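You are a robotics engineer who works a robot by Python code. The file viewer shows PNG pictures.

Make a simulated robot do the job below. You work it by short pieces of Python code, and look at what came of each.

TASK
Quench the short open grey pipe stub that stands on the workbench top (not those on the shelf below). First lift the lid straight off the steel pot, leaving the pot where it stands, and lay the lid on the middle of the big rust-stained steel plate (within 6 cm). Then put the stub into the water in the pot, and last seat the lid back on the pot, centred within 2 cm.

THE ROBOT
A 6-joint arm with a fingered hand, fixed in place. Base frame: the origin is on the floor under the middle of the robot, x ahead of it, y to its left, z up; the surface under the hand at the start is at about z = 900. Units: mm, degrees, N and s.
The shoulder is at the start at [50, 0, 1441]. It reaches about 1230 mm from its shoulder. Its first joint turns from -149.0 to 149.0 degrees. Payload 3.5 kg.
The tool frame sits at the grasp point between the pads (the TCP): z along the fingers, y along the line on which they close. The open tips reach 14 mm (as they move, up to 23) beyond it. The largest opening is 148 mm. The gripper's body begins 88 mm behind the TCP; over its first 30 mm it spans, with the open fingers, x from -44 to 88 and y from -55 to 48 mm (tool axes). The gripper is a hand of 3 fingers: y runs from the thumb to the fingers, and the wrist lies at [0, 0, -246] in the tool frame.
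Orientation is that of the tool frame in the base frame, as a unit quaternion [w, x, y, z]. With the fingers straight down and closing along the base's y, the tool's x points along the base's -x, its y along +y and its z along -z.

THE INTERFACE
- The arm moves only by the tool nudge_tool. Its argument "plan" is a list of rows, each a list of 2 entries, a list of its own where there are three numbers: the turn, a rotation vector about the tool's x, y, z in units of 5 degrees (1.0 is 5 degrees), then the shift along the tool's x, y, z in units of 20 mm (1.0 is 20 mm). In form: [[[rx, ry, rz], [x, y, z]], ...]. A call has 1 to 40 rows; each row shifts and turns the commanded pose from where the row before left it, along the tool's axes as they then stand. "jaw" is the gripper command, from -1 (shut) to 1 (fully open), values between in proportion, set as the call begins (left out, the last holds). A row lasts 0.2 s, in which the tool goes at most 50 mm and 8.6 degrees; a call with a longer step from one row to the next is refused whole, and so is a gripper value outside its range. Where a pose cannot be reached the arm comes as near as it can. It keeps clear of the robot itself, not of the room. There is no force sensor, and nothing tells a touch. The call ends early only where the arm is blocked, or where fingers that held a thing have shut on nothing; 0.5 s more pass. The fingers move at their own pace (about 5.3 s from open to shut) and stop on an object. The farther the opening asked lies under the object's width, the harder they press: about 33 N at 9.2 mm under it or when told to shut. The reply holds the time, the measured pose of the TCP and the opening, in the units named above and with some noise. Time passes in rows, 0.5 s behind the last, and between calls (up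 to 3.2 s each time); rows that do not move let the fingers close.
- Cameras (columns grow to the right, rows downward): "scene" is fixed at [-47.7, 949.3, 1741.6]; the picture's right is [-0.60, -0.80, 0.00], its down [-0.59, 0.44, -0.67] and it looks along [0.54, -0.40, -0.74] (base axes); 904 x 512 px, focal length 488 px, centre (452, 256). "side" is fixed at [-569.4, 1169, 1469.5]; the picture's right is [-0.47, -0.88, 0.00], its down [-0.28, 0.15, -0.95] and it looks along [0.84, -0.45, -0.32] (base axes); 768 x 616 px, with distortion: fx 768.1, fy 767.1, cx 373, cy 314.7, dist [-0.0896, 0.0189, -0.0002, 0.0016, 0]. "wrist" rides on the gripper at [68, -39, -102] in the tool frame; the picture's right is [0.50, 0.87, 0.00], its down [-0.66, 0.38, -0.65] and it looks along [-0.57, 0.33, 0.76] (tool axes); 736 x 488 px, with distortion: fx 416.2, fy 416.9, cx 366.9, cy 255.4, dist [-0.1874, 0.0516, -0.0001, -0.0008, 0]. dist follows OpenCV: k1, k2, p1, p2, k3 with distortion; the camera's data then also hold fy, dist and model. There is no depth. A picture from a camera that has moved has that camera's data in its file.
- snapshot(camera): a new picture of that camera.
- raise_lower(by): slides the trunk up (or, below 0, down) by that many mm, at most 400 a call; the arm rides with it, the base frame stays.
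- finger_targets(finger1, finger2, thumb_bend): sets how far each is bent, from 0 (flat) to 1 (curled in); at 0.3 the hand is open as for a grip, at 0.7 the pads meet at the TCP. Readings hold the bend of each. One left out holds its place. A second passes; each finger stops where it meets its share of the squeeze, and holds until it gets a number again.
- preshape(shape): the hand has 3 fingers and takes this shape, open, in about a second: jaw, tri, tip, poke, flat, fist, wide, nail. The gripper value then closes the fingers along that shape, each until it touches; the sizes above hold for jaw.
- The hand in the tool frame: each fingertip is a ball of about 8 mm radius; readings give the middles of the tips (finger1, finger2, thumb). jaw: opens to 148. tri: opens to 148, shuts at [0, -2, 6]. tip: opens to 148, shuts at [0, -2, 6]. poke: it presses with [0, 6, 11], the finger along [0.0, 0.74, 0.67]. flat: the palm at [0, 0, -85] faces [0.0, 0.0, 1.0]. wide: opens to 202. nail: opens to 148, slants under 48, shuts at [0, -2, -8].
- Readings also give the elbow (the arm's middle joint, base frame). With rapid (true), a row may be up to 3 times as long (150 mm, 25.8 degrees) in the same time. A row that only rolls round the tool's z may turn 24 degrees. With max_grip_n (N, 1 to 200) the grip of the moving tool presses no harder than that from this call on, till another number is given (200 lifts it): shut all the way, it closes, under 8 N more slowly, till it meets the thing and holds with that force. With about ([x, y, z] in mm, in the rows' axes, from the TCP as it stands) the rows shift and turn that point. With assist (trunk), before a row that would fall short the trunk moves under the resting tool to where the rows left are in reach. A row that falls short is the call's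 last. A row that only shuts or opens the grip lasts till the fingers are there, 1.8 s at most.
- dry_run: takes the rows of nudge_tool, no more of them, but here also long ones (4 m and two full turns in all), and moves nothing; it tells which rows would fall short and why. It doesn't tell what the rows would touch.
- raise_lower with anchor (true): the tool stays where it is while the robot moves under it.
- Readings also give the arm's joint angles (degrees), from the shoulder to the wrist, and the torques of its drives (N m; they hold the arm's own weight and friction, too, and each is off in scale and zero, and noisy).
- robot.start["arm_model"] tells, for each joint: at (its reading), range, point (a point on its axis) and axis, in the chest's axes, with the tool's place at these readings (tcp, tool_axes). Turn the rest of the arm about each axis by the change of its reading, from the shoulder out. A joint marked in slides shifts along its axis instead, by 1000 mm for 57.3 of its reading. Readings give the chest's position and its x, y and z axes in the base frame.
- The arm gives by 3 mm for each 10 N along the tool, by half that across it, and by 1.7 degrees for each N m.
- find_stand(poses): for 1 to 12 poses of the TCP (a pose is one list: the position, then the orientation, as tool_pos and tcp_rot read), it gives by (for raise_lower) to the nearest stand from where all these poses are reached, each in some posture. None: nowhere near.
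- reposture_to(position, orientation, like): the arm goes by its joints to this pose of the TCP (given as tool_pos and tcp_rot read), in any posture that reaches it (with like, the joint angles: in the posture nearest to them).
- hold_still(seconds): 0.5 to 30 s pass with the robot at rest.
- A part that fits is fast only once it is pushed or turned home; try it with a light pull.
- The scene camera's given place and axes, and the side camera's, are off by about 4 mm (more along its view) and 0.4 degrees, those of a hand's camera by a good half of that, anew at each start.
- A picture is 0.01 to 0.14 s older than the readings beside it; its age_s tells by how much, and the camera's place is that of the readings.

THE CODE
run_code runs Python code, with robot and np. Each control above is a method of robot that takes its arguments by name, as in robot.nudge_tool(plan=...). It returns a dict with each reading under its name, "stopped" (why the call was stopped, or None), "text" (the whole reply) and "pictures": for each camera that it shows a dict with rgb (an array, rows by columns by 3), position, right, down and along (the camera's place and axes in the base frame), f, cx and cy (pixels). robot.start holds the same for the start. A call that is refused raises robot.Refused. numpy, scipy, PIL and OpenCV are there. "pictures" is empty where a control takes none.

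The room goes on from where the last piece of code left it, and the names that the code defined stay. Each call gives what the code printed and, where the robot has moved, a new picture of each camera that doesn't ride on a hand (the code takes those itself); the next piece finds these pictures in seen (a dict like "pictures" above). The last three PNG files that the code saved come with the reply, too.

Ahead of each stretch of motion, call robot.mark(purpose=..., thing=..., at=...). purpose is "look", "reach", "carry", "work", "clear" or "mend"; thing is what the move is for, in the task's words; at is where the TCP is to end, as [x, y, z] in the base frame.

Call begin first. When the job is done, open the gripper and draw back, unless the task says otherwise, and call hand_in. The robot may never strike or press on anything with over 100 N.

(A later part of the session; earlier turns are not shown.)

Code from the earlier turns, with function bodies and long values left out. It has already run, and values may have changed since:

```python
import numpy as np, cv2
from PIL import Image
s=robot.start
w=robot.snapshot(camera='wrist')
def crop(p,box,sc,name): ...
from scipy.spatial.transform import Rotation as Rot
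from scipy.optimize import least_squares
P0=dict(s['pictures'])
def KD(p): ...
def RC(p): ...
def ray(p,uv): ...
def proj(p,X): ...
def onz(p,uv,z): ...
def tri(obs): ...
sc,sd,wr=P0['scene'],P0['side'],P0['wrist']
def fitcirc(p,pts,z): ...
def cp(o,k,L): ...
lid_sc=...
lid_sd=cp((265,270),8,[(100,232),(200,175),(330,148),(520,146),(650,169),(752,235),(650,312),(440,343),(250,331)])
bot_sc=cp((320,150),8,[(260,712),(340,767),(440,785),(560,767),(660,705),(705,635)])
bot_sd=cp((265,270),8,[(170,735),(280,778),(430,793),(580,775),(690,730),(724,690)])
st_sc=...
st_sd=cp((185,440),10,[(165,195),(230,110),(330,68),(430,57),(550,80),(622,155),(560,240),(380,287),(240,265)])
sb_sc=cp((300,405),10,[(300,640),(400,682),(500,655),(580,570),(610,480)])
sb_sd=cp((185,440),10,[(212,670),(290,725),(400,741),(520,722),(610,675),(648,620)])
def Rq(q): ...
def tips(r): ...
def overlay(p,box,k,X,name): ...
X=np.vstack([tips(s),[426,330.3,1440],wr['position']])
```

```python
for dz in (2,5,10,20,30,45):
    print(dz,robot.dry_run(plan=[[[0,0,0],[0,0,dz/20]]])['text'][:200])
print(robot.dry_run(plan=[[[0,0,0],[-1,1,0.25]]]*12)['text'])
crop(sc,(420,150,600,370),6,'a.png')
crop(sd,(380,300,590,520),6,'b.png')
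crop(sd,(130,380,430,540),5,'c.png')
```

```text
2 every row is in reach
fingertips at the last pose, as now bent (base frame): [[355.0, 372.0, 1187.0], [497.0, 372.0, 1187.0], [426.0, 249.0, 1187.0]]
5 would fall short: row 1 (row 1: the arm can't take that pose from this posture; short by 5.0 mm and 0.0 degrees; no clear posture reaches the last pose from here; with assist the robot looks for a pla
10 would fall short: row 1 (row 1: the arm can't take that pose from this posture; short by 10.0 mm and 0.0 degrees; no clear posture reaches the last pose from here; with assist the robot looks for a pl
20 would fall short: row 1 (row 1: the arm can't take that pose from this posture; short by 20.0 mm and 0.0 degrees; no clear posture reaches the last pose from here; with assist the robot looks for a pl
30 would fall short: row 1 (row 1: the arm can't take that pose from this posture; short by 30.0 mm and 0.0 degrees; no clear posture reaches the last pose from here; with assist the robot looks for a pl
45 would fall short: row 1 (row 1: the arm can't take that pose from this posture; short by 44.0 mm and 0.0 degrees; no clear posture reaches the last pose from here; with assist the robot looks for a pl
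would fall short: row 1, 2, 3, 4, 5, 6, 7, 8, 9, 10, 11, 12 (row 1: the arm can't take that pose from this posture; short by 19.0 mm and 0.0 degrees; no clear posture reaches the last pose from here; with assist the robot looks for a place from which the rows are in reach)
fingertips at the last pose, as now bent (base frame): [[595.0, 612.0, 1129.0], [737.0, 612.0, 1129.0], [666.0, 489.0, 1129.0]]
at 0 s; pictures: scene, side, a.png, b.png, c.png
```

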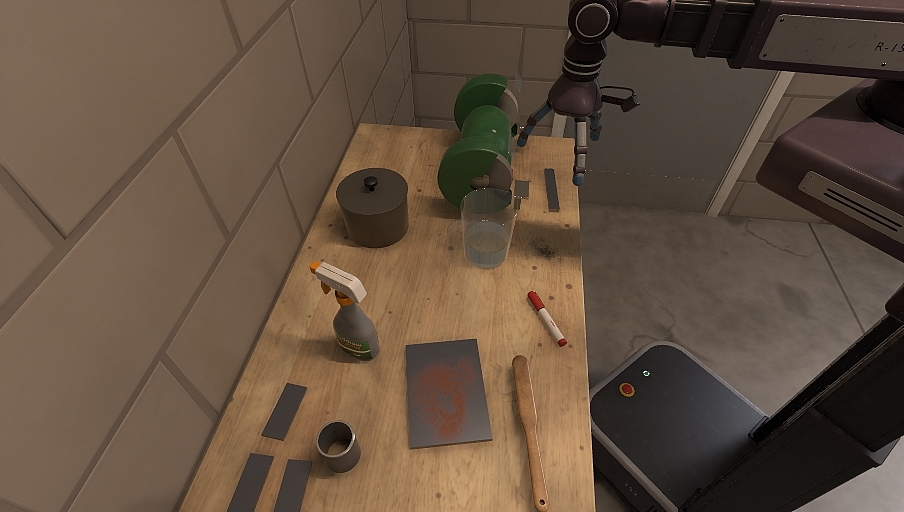

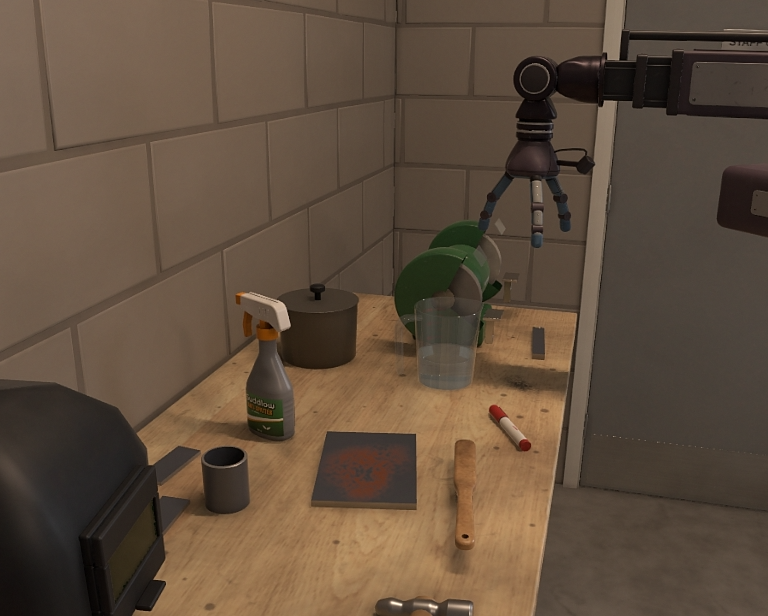

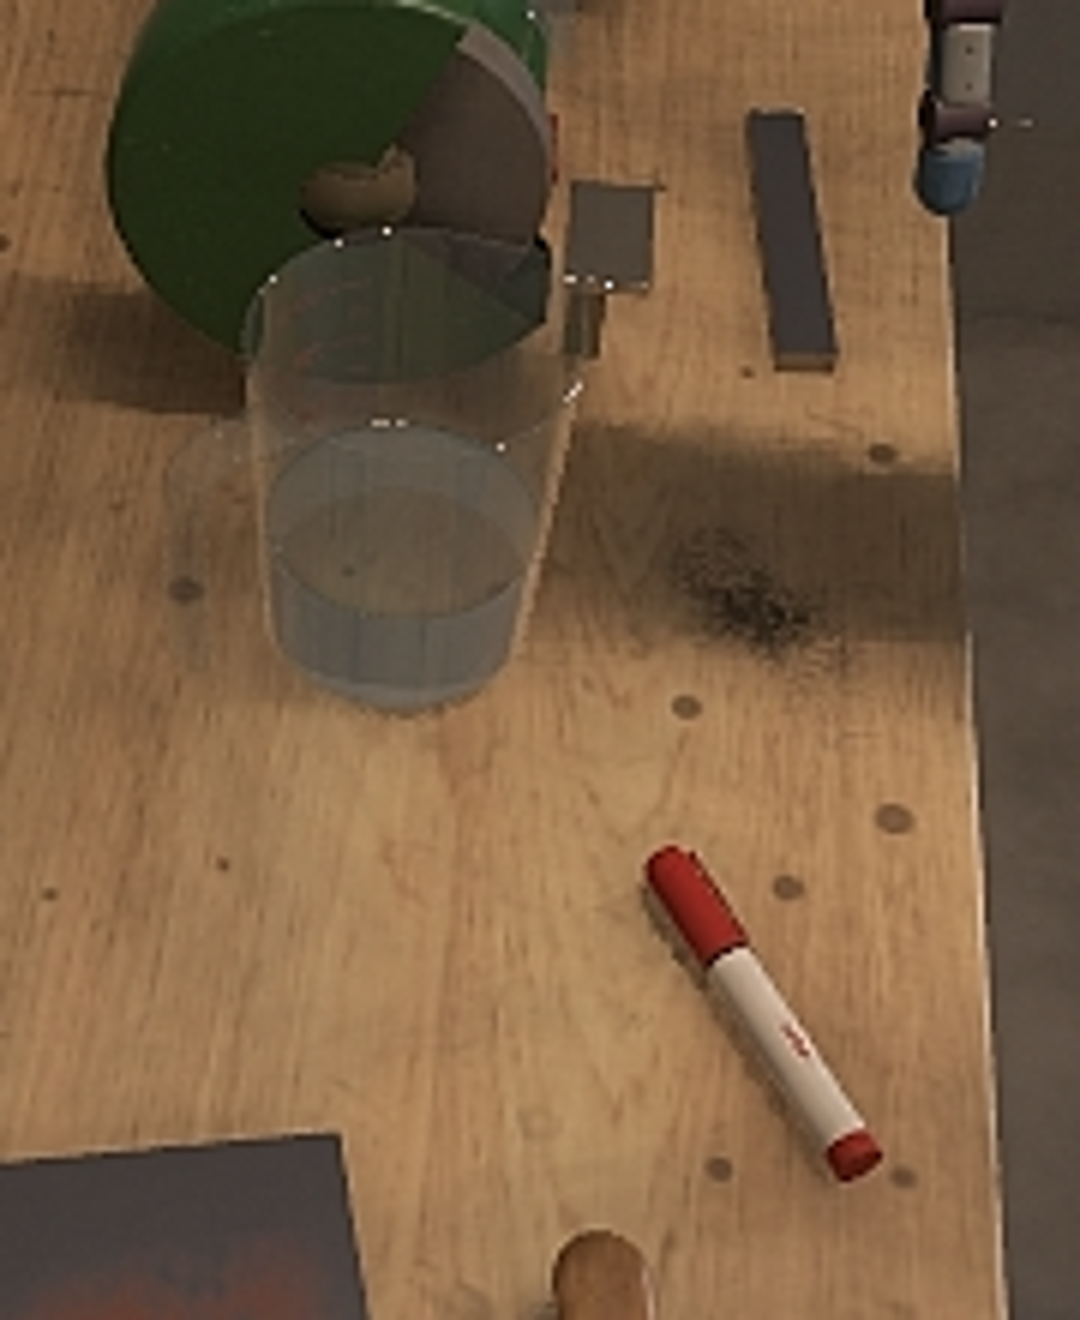

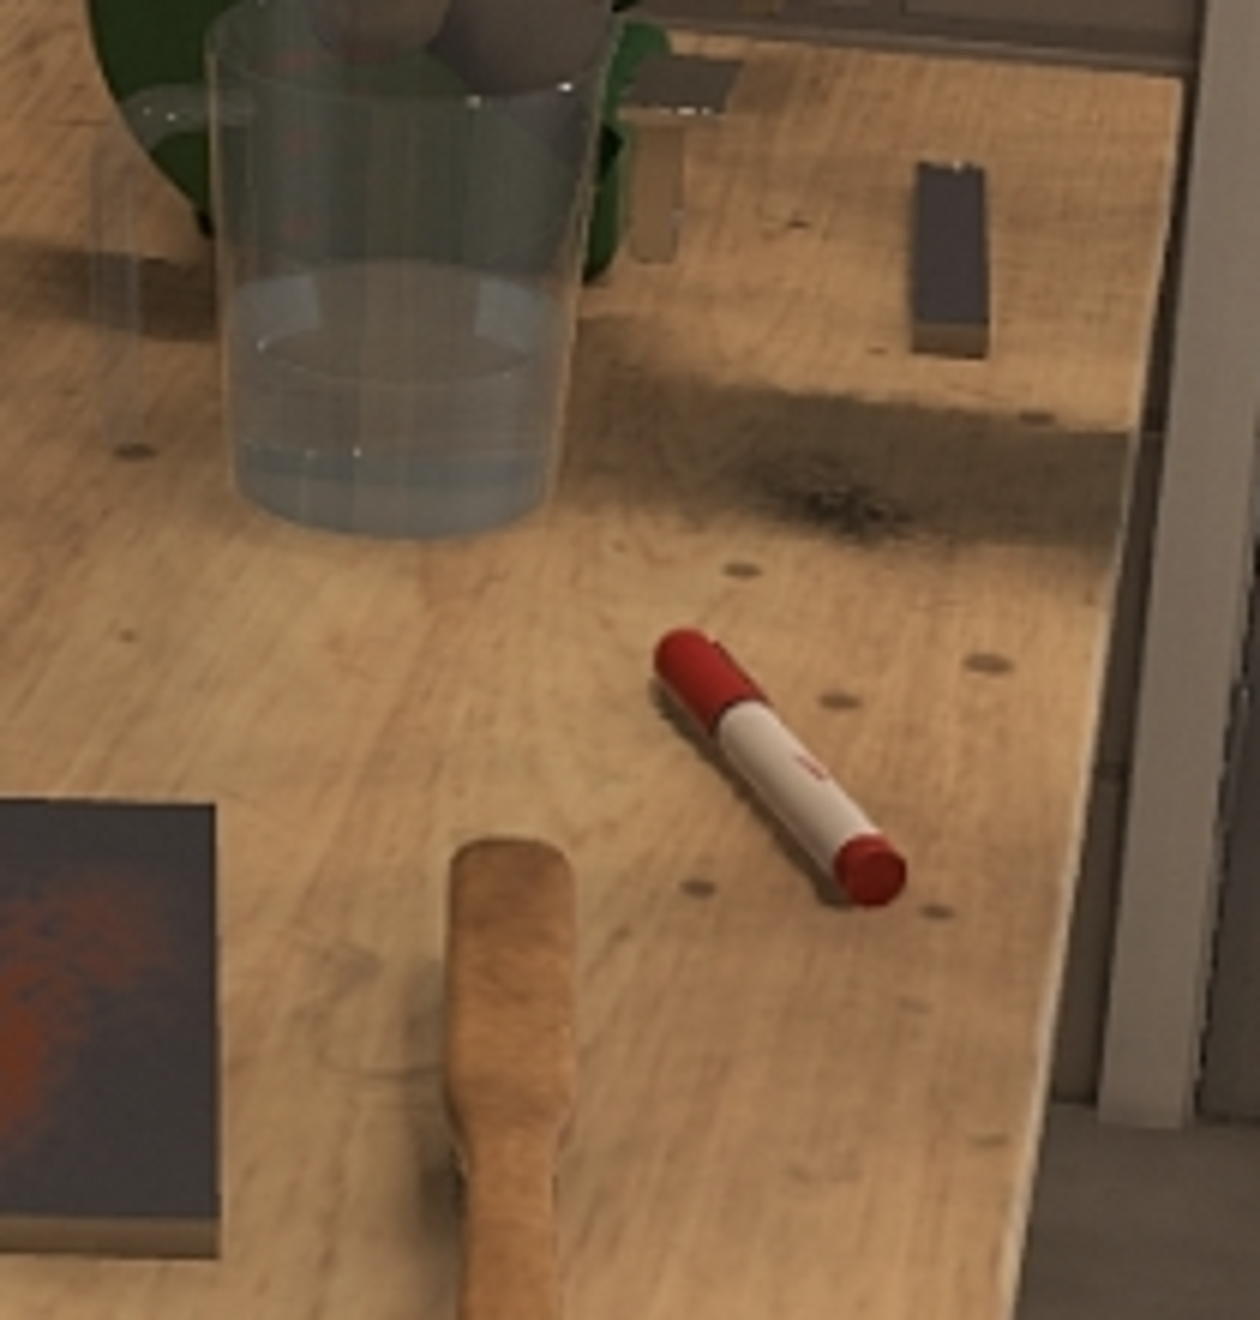

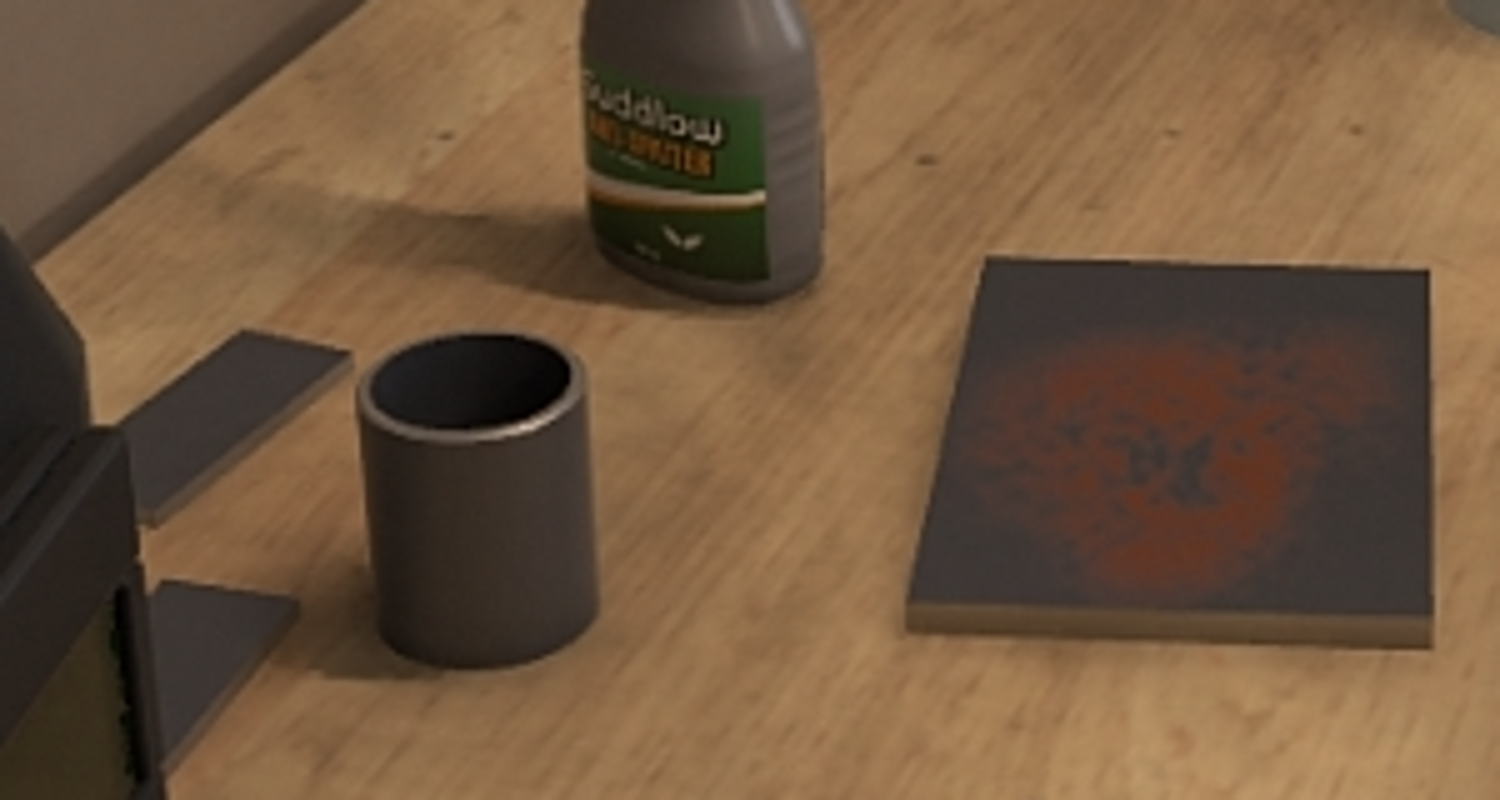

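```python
def A(x,y): return (420+x/6,150+y/6)
def B(x,y): return (380+x/6,300+y/6)
def C(x,y): return (130+x/5,380+y/5)
def S3(x,y): return (290+x/3,160+y/3)
def W2(x,y): return (x/2,y/2)
PIC={'sc':('scene',sc),'sd':('side',sd),'w0':('wrist',wr)}
# name: (zgroup, {pic:uv})
FE={
'k1':('t',{'sc':A(686,707),'sd':B(742,570),'w0':W2(822,81)}),
'k2':('t',{'sc':A(882,454),'sd':B(1037,417),'w0':W2(462,9)}),
'k3':('t',{'sc':A(747,372),'sd':B(878,350),'w0':W2(430,150)}),
'k4':('t',{'sc':A(894,819),'sd':B(988,663)}),
'k5':('t',{'sc':A(788,887),'sd':B(840,701)}),
'k6':('t',{'sc':A(719,1169),'sd':B(698,887)}),
'k7':('t',{'sc':A(903,1177),'sd':B(936,912)}),
'k8':('t',{'sc':A(185,590),'sd':B(134,452)}),
'k9':('t',{'sc':A(223,864),'sd':B(128,636),'w0':W2(1048,339)}),
'k10':('t',{'sc':A(49,894),'sd':C(1171,133),'w0':W2(1086,417)}),
'k11':('t',{'sc':S3(300,457),'sd':C(926,160),'w0':W2(1150,494)}),
'p1':('p',{'sc':S3(348,555),'sd':C(986,256)}),
'p2':('p',{'sc':A(340,1133),'sd':C(1430,269)}),
'p3':('p',{'sc':S3(606,837),'sd':C(1433,616)}),
'p4':('p',{'sc':S3(360,862),'sd':C(908,599)}),
'b1':(None,{'sc':A(775,353),'sd':B(914,322),'w0':W2(411,137)}),
'b2':(None,{'sc':A(836,352),'sd':B(990,326),'w0':W2(385,88)}),
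'knob':(None,{'sc':(320+406/8,150+254/8),'sd':(265+420/8,270+146/8),'w0':W2(827,811)}),
}
T0=tips(s)
KN=[('sc',T0[0],(500+390/5,905/5),1.0),('sc',T0[1],(500+107/5,714/5),1.0),('sc',T0[2],(500+474/5,685/5),1.0),
    ('sd',T0[0],(460+384/5,50+964/5),1.0),('sd',T0[1],(460+117/5,50+880/5),1.0),('sd',T0[2],(460+526/5,50+886/5),1.0),
    ('w0',T0[1],W2(733,727),3.0)]
CI={'scene':0,'side':1,'wrist':2}
def adj(p,d):
    R=RC(p); U,_,Vt=np.linalg.svd(R); R=U@Vt
    q=dict(p); q['position']=np.array(p['position'])+R.T@d[:3]
    R2=Rot.from_rotvec(np.radians(d[3:])).as_matrix()@R
    q['right'],q['down'],q['along']=R2; return q
def bundle():
    names=list(FE)
    x0=np.r_[np.zeros(18),901,911,np.concatenate([tri([(PIC[k][1],uv) for k,uv in FE[n][1].items()])[0] for n in names])]
    def f(x):
        D=x[:18].reshape(3,6); zg={'t':x[18],'p':x[19]}; X=x[20:].reshape(-1,3)
        cams={k:adj(p,D[CI[c]]) for k,(c,p) in PIC.items()}
        r=[(D/np.array([[3,3,6,.3,.3,.3]]*2+[[1.5,1.5,3,.2,.2,.2]])).ravel()]
        for n,Xi in zip(names,X):
            g,ob=FE[n]
            if g: r.append([(Xi[2]-zg[g])/0.3])
            for k,uv in ob.items(): r.append((proj(cams[k],Xi)[0]-uv)/(0.9 if k[0]=='w' else 0.5))
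        for k,Xi,uv,sg in KN: r.append((proj(cams[k],Xi)[0]-uv)/sg)
        return np.concatenate(r)
    o=least_squares(f,x0,loss='soft_l1')
    print('rms',np.sqrt(np.mean(o.fun**2)).round(2),'max',np.abs(o.fun).max().round(1),'z',o.x[18:20].round(1))
    return o.x[:18].reshape(3,6),dict(zip(names,o.x[20:].reshape(-1,3).round(1)))
DD,XX=bundle(); print(DD.round(2)); print({k:XX[k] for k in ('knob','p1','p2','p3','p4')})
sc2,sd2=adj(sc,DD[0]),adj(sd,DD[1])
for z in (1010,1015,1020): print('lid',z,fitcirc(sc2,lid_sc,z),fitcirc(sd2,lid_sd,z))
for z in (965,970,975): print('stubtop',z,fitcirc(sc2,st_sc,z),fitcirc(sd2,st_sd,z))
for z in (895,900): print('bots',z,fitcirc(sc2,bot_sc,z),fitcirc(sd2,bot_sd,z),fitcirc(sc2,sb_sc,z),fitcirc(sd2,sb_sd,z))
print('helmet',onz(sd2,(160,600),930),onz(sd2,(140,616),900))
```

```text
rms 0.37 max 1.6 z [898.1 909.4]
[[ 0.5   0.78  7.57  0.48 -0.08 -0.47]
 [-0.03  1.18  0.13  0.24 -0.2   0.17]
 [-0.06  0.94 -1.28  0.2  -0.02  0.12]]
{'knob': array([ 741.3,  580.4, 1038.5]), 'p1': array([416. , 714.7, 909.4]), 'p2': array([343.1, 596. , 909.4]), 'p3': array([173. , 699.6, 909.5]), 'p4': array([245.8, 818.6, 909.5])}
lid 1010 (array([745.8, 578.2,  81.1]), np.float64(1.1)) (array([757. , 572.9,  81.7]), np.float64(1.4))
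lid 1015 (array([740.3, 580.7,  80.5]), np.float64(1.1)) (array([742.5, 579.4,  80.8]), np.float64(1.4))
lid 1020 (array([734.9, 583.3,  80. ]), np.float64(1.1)) (array([728. , 585.9,  79.9]), np.float64(1.4))
stubtop 965 (array([309.3, 913.9,  30. ]), np.float64(0.9)) (array([313.6, 912.8,  30.5]), np.float64(0.7))
stubtop 970 (array([307. , 914.1,  29.8]), np.float64(0.9)) (array([304.9, 915.4,  30.2]), np.float64(0.7))
stubtop 975 (array([304.7, 914.3,  29.6]), np.float64(0.8)) (array([296.1, 917.9,  29.9]), np.float64(0.7))
bots 895 (array([744.1, 576.9,  72.8]), np.float64(0.3)) (array([750.1, 575.3,  73.2]), np.float64(0.5)) (array([309.5, 914.1,  29.9]), np.float64(0.5)) (array([315. , 912.5,  30.1]), np.float64(0.1))
bots 900 (array([739.4, 579.1,  72.4]), np.float64(0.3)) (array([738.6, 580.5,  72.5]), np.float64(0.5)) (array([307.4, 914.3,  29.7]), np.float64(0.5)) (array([307.3, 914.8,  29.9]), np.float64(0.1))
helmet [ 111.07375292 1053.24409327  930.        ] [ 132.58120983 1072.82726762  900.        ]
at 0 s; pictures: none, as the robot has not moved
```

```python
from scipy.interpolate import CubicSpline
RD=np.diag([-1.,1,-1])
cur=s
def show(r):
    global cur; cur=r
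    print({k:r.get(k) for k in ('time_s','stopped','tool_pos','tcp_rot','opening','bend','fingertips','joint torques')})
def rows_xy(pts,n):
    P=np.array([cur['tool_pos'][:2]]+[list(p) for p in pts],float)
    L=np.r_[0,np.cumsum(np.linalg.norm(np.diff(P,axis=0),axis=1))]
    cs=CubicSpline(L/L[-1],P,bc_type='natural')
    t=np.linspace(0,1,n+1); u=(1-np.cos(np.pi*t))/2
    Q=cs(u)
    return [[[0,0,0],[float(-d[0]/20),float(d[1]/20),0]] for d in np.diff(Q,axis=0)],Q
def snap(c,name=None):
    p=robot.snapshot(camera=c)['pictures'][c]
    if name: Image.fromarray(p['rgb']).save(name)
    return p
rows,Q=rows_xy([(741,580)],12)
robot.mark(purpose='reach',thing='lid of the steel pot',at=[741,580,1043])
show(robot.nudge_tool(plan=rows,jaw=-0.1))
w1=snap('wrist'); r1=cur
th=np.linspace(0,2*np.pi,48,endpoint=False)
def circ(c,r,z): return np.c_[c[0]+r*np.cos(th),c[1]+r*np.sin(th),np.full(len(th),z)]
overlay(adj(w1,DD[2]),(0,0,736,488),2,np.vstack([circ((741,580),80.6,1015.5),circ((741,580),14.5,1039)[::4],tips(cur)]),'c.png')
```

```text
Traceback (most recent call last):
  File "code7", line 21, in <module>
    show(robot.nudge_tool(plan=rows,jaw=-0.1))
         ~~~~~~~~~~~~~~~~^^^^^^^^^^^^^^^^^^^^
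Refused: row 6 steps farther than a row can; nothing moved
at 0 s; pictures: scene, side
```

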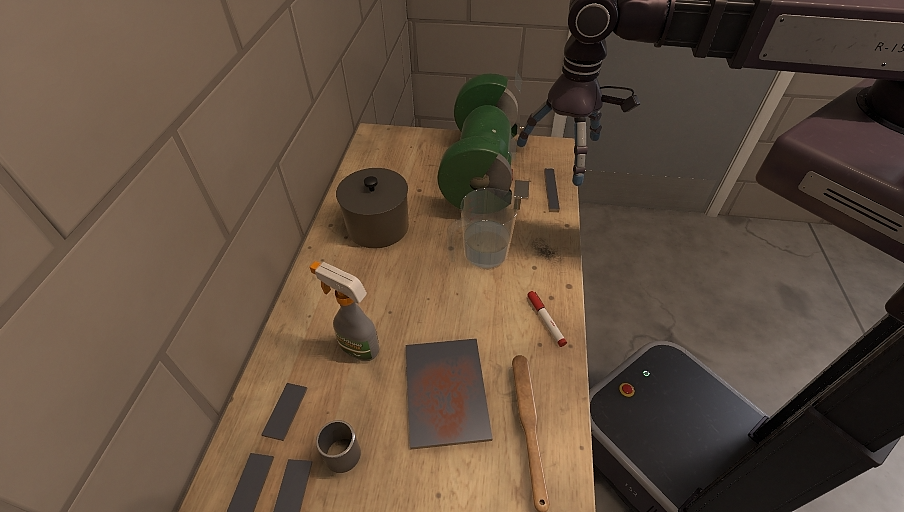

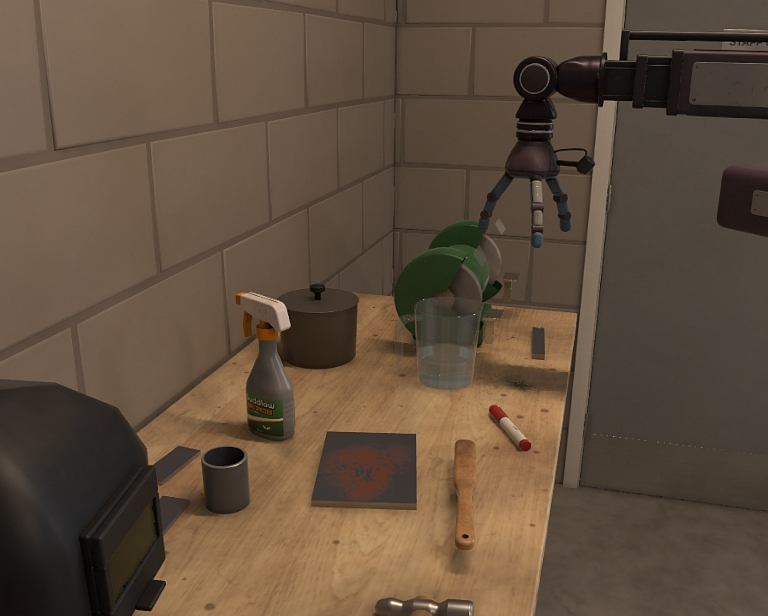

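```python
th=np.linspace(0,2*np.pi,48,endpoint=False)
def circ(c,r,z): return np.c_[c[0]+r*np.cos(th),c[1]+r*np.sin(th),np.full(len(th),z)]
rows,Q=rows_xy([(741,580)],15)
robot.mark(purpose='reach',thing='lid of the steel pot',at=[741,580,1043])
show(robot.nudge_tool(plan=rows,jaw=-0.1))
w1=snap('wrist'); r1=cur
overlay(adj(w1,DD[2]),(0,0,736,488),2,np.vstack([circ((741,580),80.6,1015.5),circ((741,580),14.5,1039)[::4],tips(cur)]),'c.png')
```

```text
{'time_s': 3.5, 'stopped': None, 'tool_pos': [741.0, 579.9, 1194.5], 'tcp_rot': [0.001, 0.0, 1.0, -0.001], 'opening': 66.3, 'bend': [0.52, 0.52, 0.52], 'fingertips': [[35.5, 20.0, 5.7], [-34.2, 20.0, 6.1], [0.2, -41.2, 5.5]], 'joint torques': [0.31, -0.02, 0.11, 0.17, -0.01, 0.05, 0.0]}
at 3 s; pictures: scene, side, c.png
```

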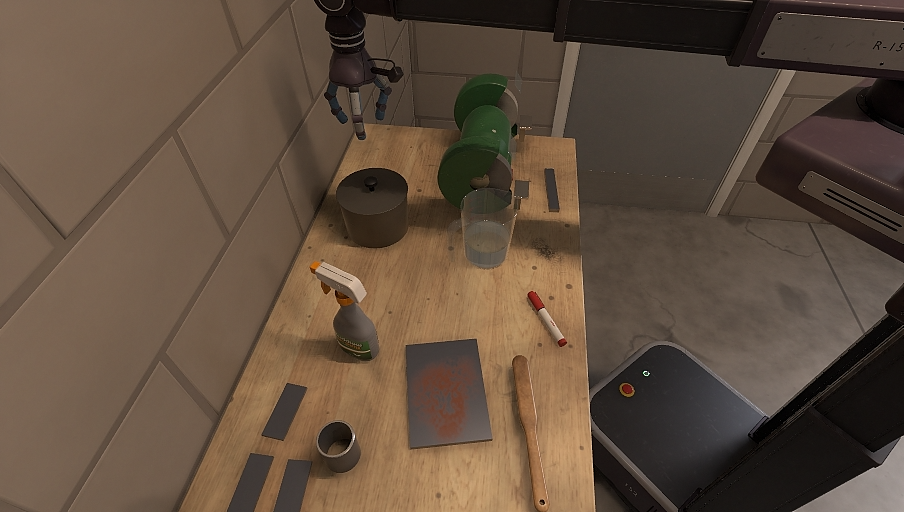

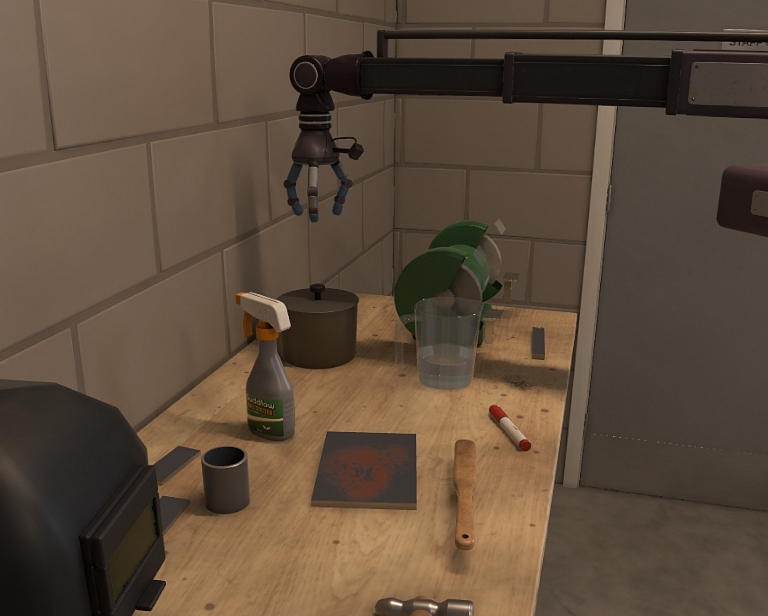

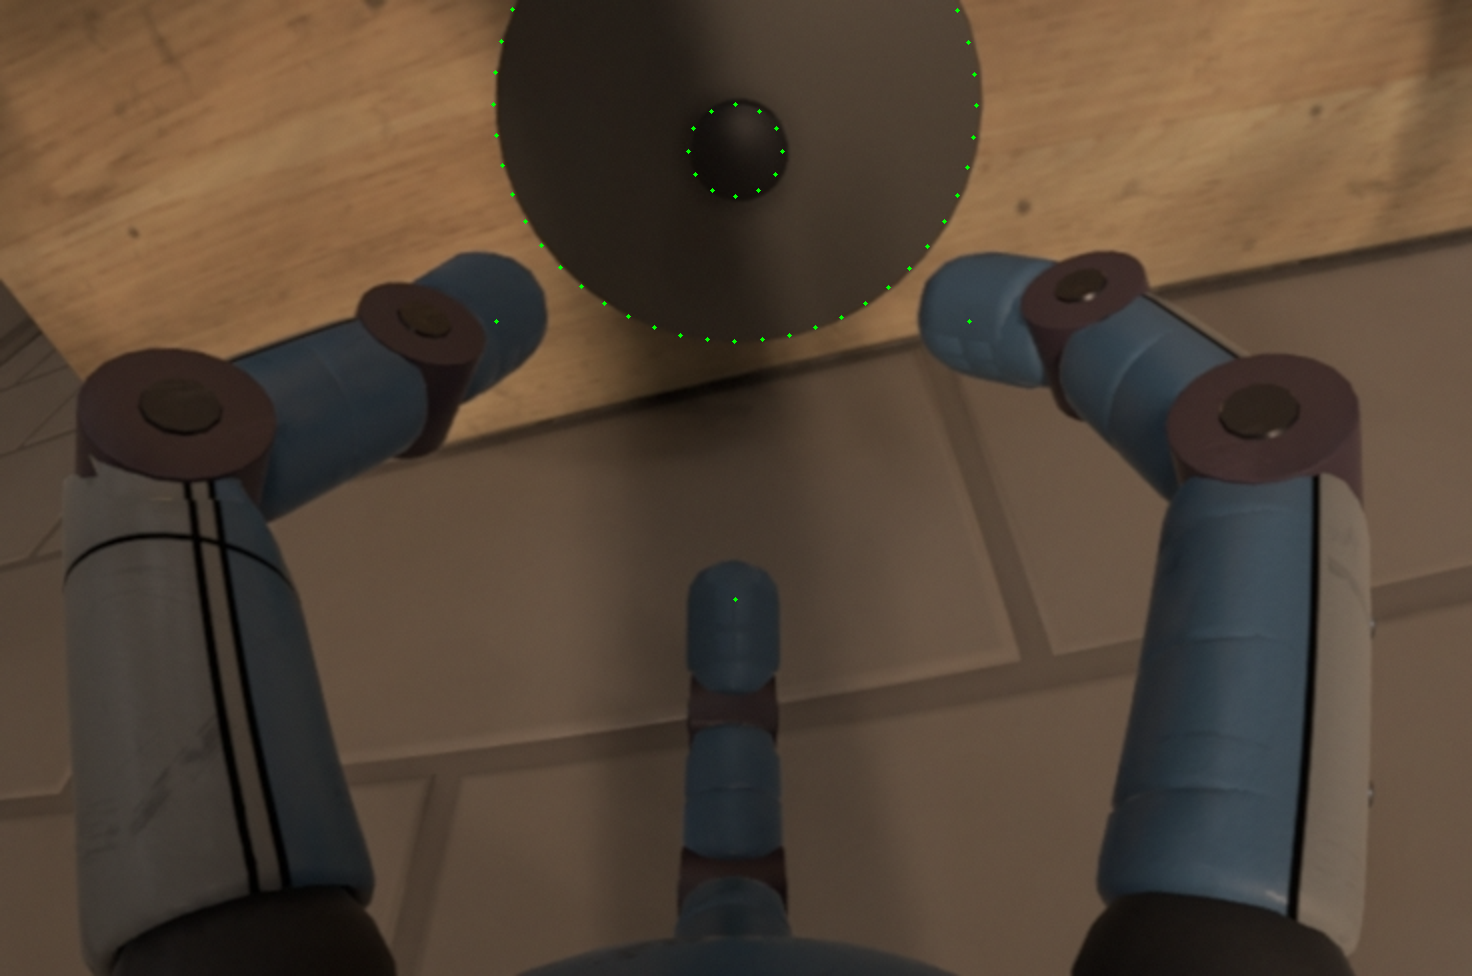

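```python
sc1,sd1=seen['scene'],seen['side']
X=np.vstack([tips(cur),circ((741,580),15,1039)[::6]])
overlay(adj(sd1,DD[1]),(270,130,370,310),7,X,'b.png')
overlay(adj(sc1,DD[0]),(315,50,415,200),7,X,'a.png')
wa=adj(w1,DD[2])
def onplane_f(p,uv,r,dirtool,off):
    R=Rq(r['tcp_rot']); o,d=ray(p,uv); o=R.inv().apply(o-r['tool_pos']); d=R.inv().apply(d)
    e=np.array(dirtool); n=np.cross(e,[0,0,1]); 
    if n@o<0: n=-n
    t=(off-o@n)/(d@n); X=o+t*d; return round(X@e,1),round(X[2],1)
for off in (8,9,10):
  print('off',off)
  for nm,uv in dict(pip=(1260,410),pip_out=(1360,405),pip_in=(1168,425),dip=(1081,285),dip_out=(1146,272),tipin=(920,315)).items():
    print(nm,onplane_f(wa,W2(*uv),r1,[.866,.5,0],off),end='; ')
  print()
  for nm,uv in dict(pip=(1329,408),pip_out=(1437,410),dip=(1274,221)).items():
    print('open',nm,onplane_f(adj(wr,DD[2]),W2(*uv),s,[.866,.5,0],off),end='; ')
  print()
```

```text
off 8
pip (np.float64(62.4), np.float64(-42.8)); pip_out (np.float64(70.1), np.float64(-47.3)); pip_in (np.float64(54.2), np.float64(-39.7)); dip (np.float64(55.2), np.float64(-9.7)); dip_out (np.float64(62.7), np.float64(-13.1)); tipin (np.float64(34.7), np.float64(0.6)); 
open pip (np.float64(68.0), np.float64(-46.1)); open pip_out (np.float64(75.2), np.float64(-51.4)); open dip (np.float64(79.4), np.float64(-14.1)); 
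off 9
pip (np.float64(62.0), np.float64(-43.8)); pip_out (np.float64(69.6), np.float64(-48.2)); pip_in (np.float64(53.9), np.float64(-40.8)); dip (np.float64(55.0), np.float64(-11.3)); dip_out (np.float64(62.3), np.float64(-14.6)); tipin (np.float64(34.8), np.float64(-1.1)); 
open pip (np.float64(67.5), np.float64(-47.1)); open pip_out (np.float64(74.7), np.float64(-52.3)); open dip (np.float64(78.7), np.float64(-15.6)); 
off 10
pip (np.float64(61.6), np.float64(-44.9)); pip_out (np.float64(69.1), np.float64(-49.2)); pip_in (np.float64(53.7), np.float64(-41.9)); dip (np.float64(54.7), np.float64(-12.8)); dip_out (np.float64(61.9), np.float64(-16.1)); tipin (np.float64(34.9), np.float64(-2.9)); 
open pip (np.float64(67.0), np.float64(-48.0)); open pip_out (np.float64(74.1), np.float64(-53.1)); open dip (np.float64(78.1), np.float64(-17.1));
at 3 s; pictures: b.png, a.png
```

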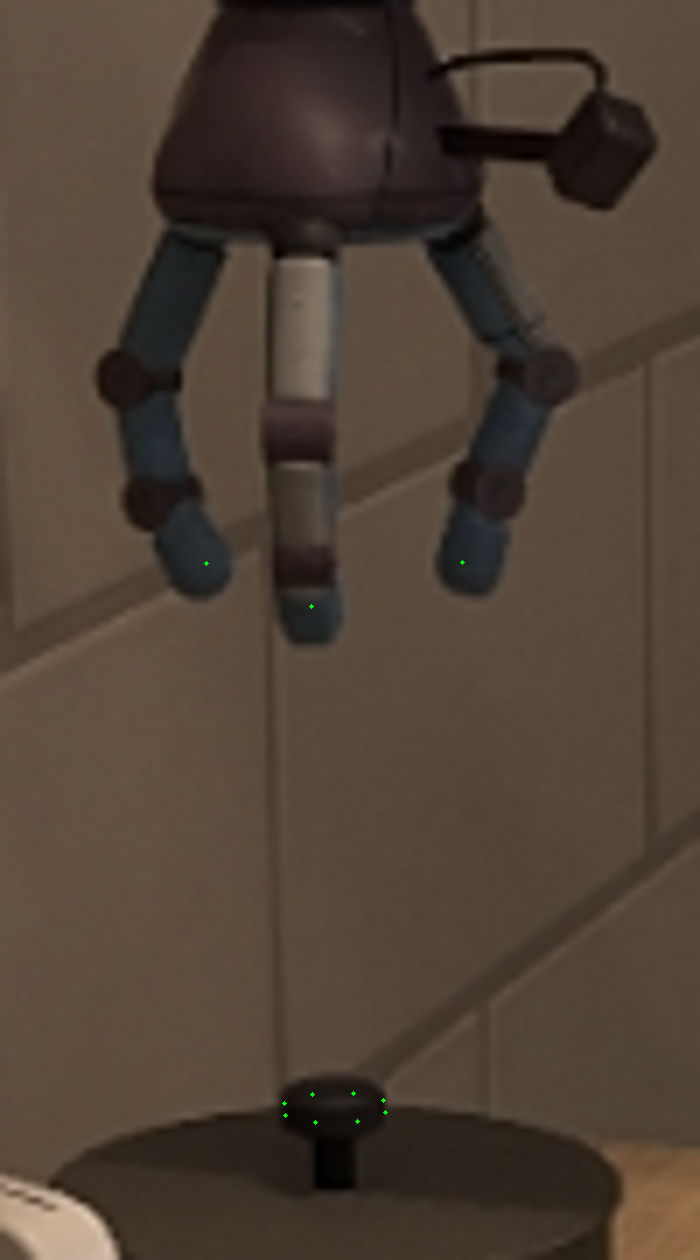

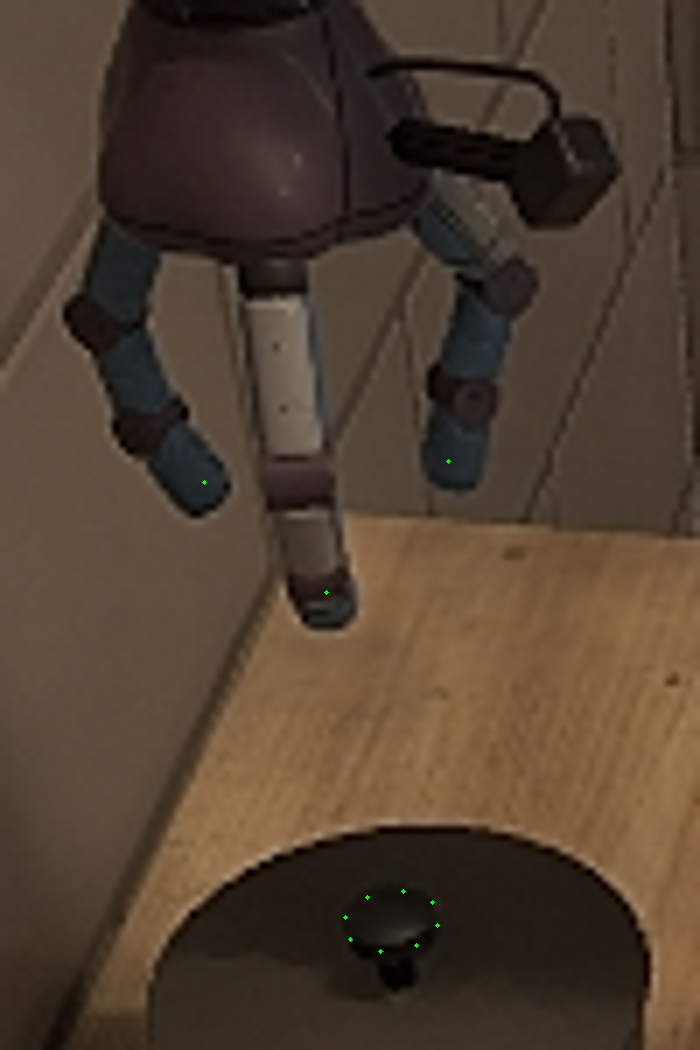

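```python
robot.mark(purpose='reach',thing='lid of the steel pot',at=[741,580,1039])
show(robot.raise_lower(by=1039-cur['tool_pos'][2]))
w2=snap('wrist'); r2=cur
overlay(adj(w2,DD[2]),(0,0,736,488),2,np.vstack([circ((741,580),80.6,1015.5),circ((741,580),15,1039)[::2],tips(cur)]),'c.png')
p=snap('side'); overlay(adj(p,DD[1]),(265,220,375,380),7,tips(cur),'b.png')
```

```text
{'time_s': 5.7, 'stopped': None, 'tool_pos': [741.2, 579.5, 1040.2], 'tcp_rot': [0.001, 0.0, 1.0, 0.0], 'opening': 66.3, 'bend': [0.52, 0.52, 0.52], 'fingertips': [[35.5, 20.0, 5.7], [-34.2, 20.0, 6.1], [0.2, -41.2, 5.5]], 'joint torques': [-0.21, -0.02, 0.04, 0.04, -0.02, -0.04, 0.02]}
at 6 s; pictures: scene, side, c.png, b.png
```

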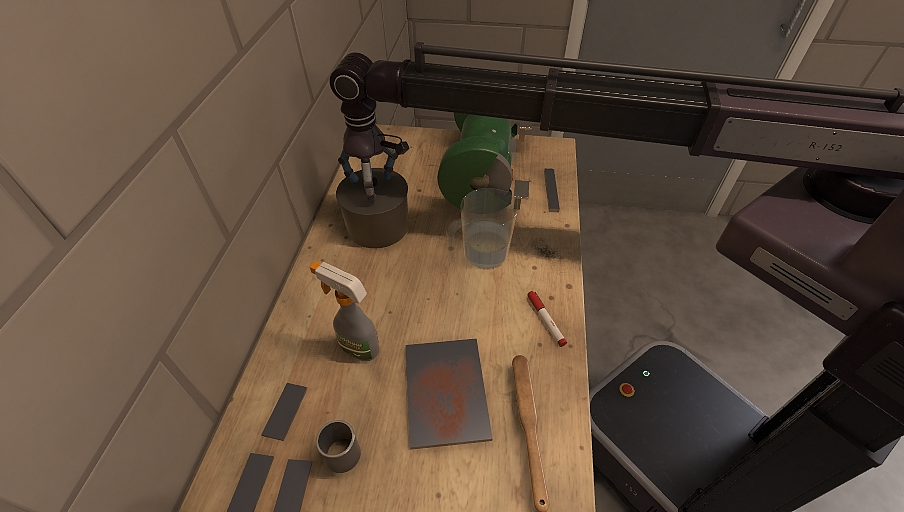

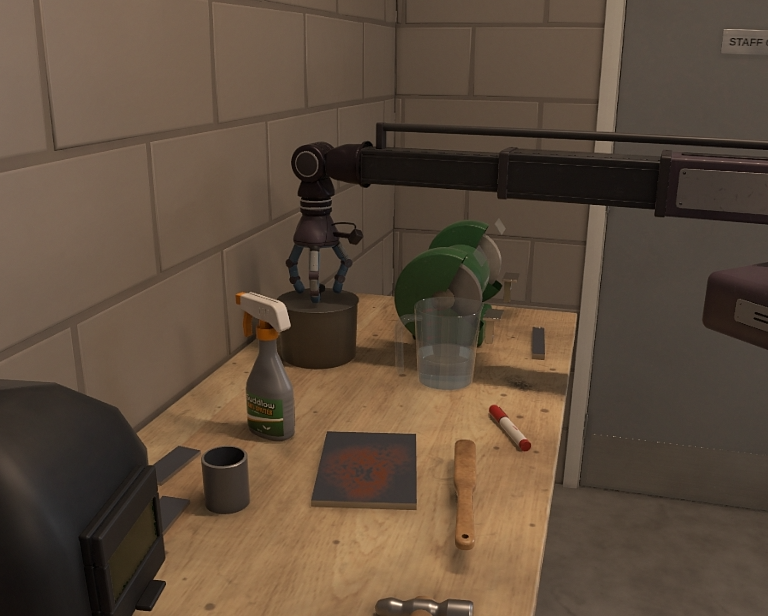

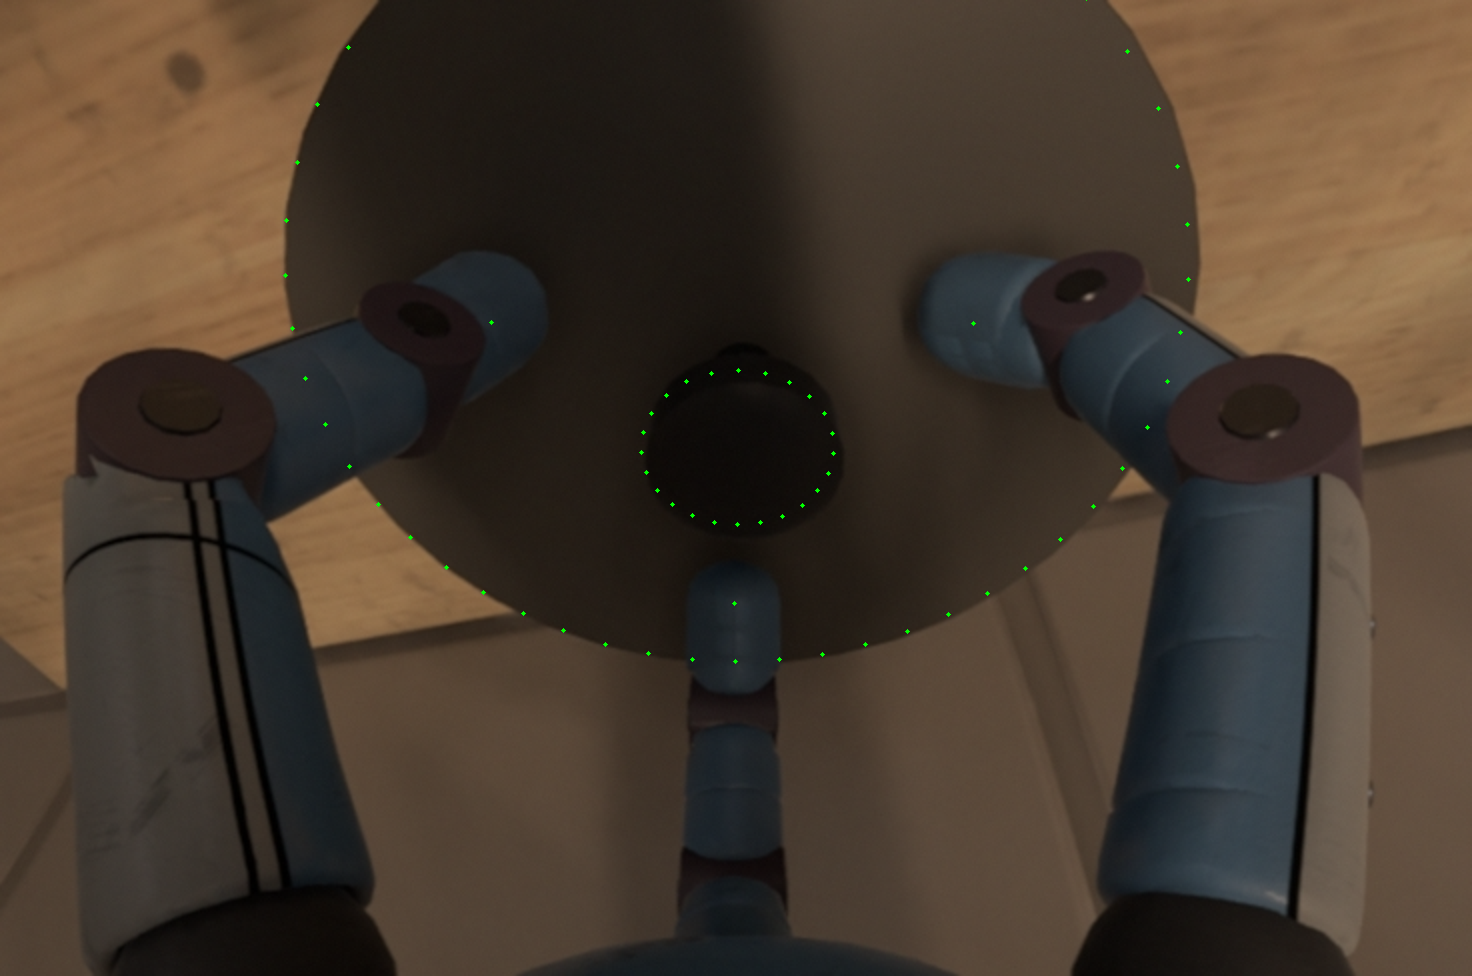

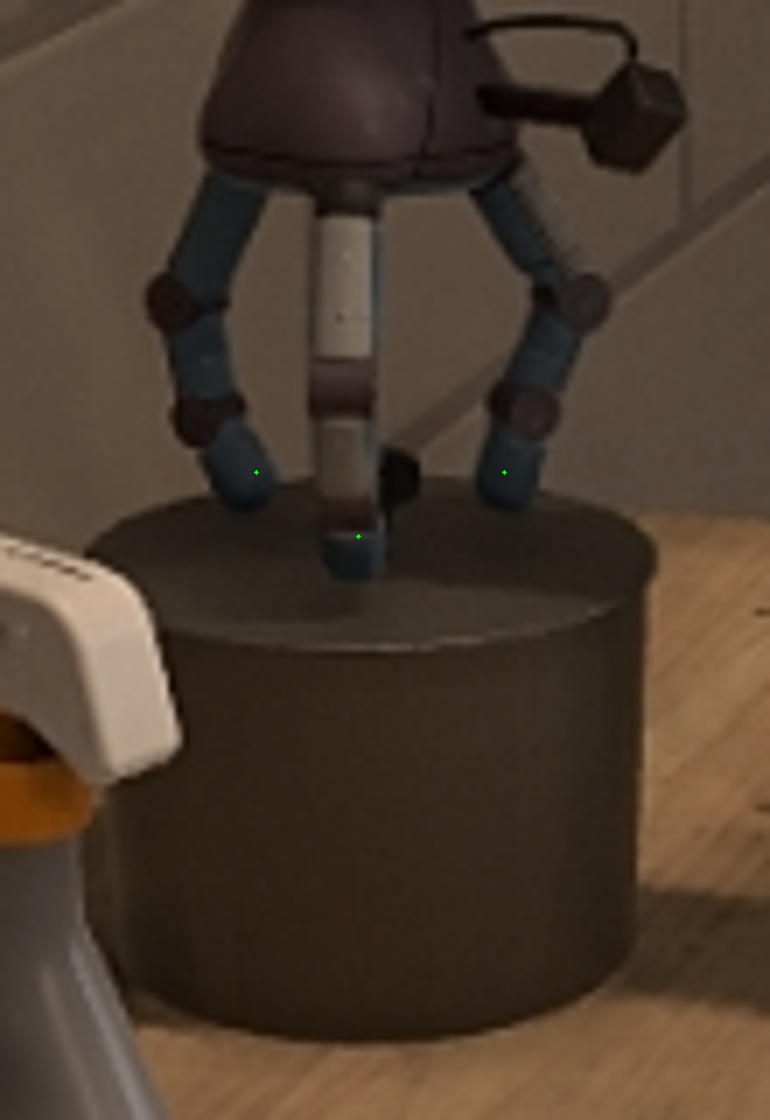

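```python
Z=[[0,0,0],[0,0,0]]
show(robot.nudge_tool(plan=[Z],jaw=-1,max_grip_n=25))
w3=snap('wrist'); r3=cur
overlay(adj(w3,DD[2]),(0,0,736,488),2,np.vstack([circ((741,580),80.6,1015.5),circ((741,580),15,1039)[::2],tips(cur)]),'c.png')
p=snap('side'); overlay(adj(p,DD[1]),(265,220,375,380),7,tips(cur),'b.png')
```

```text
{'time_s': 8.4, 'stopped': None, 'tool_pos': [741.3, 579.6, 1040.3], 'tcp_rot': [0.001, 0.0, 1.0, 0.0], 'opening': 21.8, 'bend': [0.69, 0.7, 0.65], 'fingertips': [[12.0, 7.1, 2.7], [-9.0, 4.4, 3.1], [0.0, -12.1, 2.0]], 'joint torques': [-0.04, -0.02, -0.06, -0.08, 0.02, -0.03, 0.0]}
at 8 s; pictures: scene, side, c.png, b.png
```

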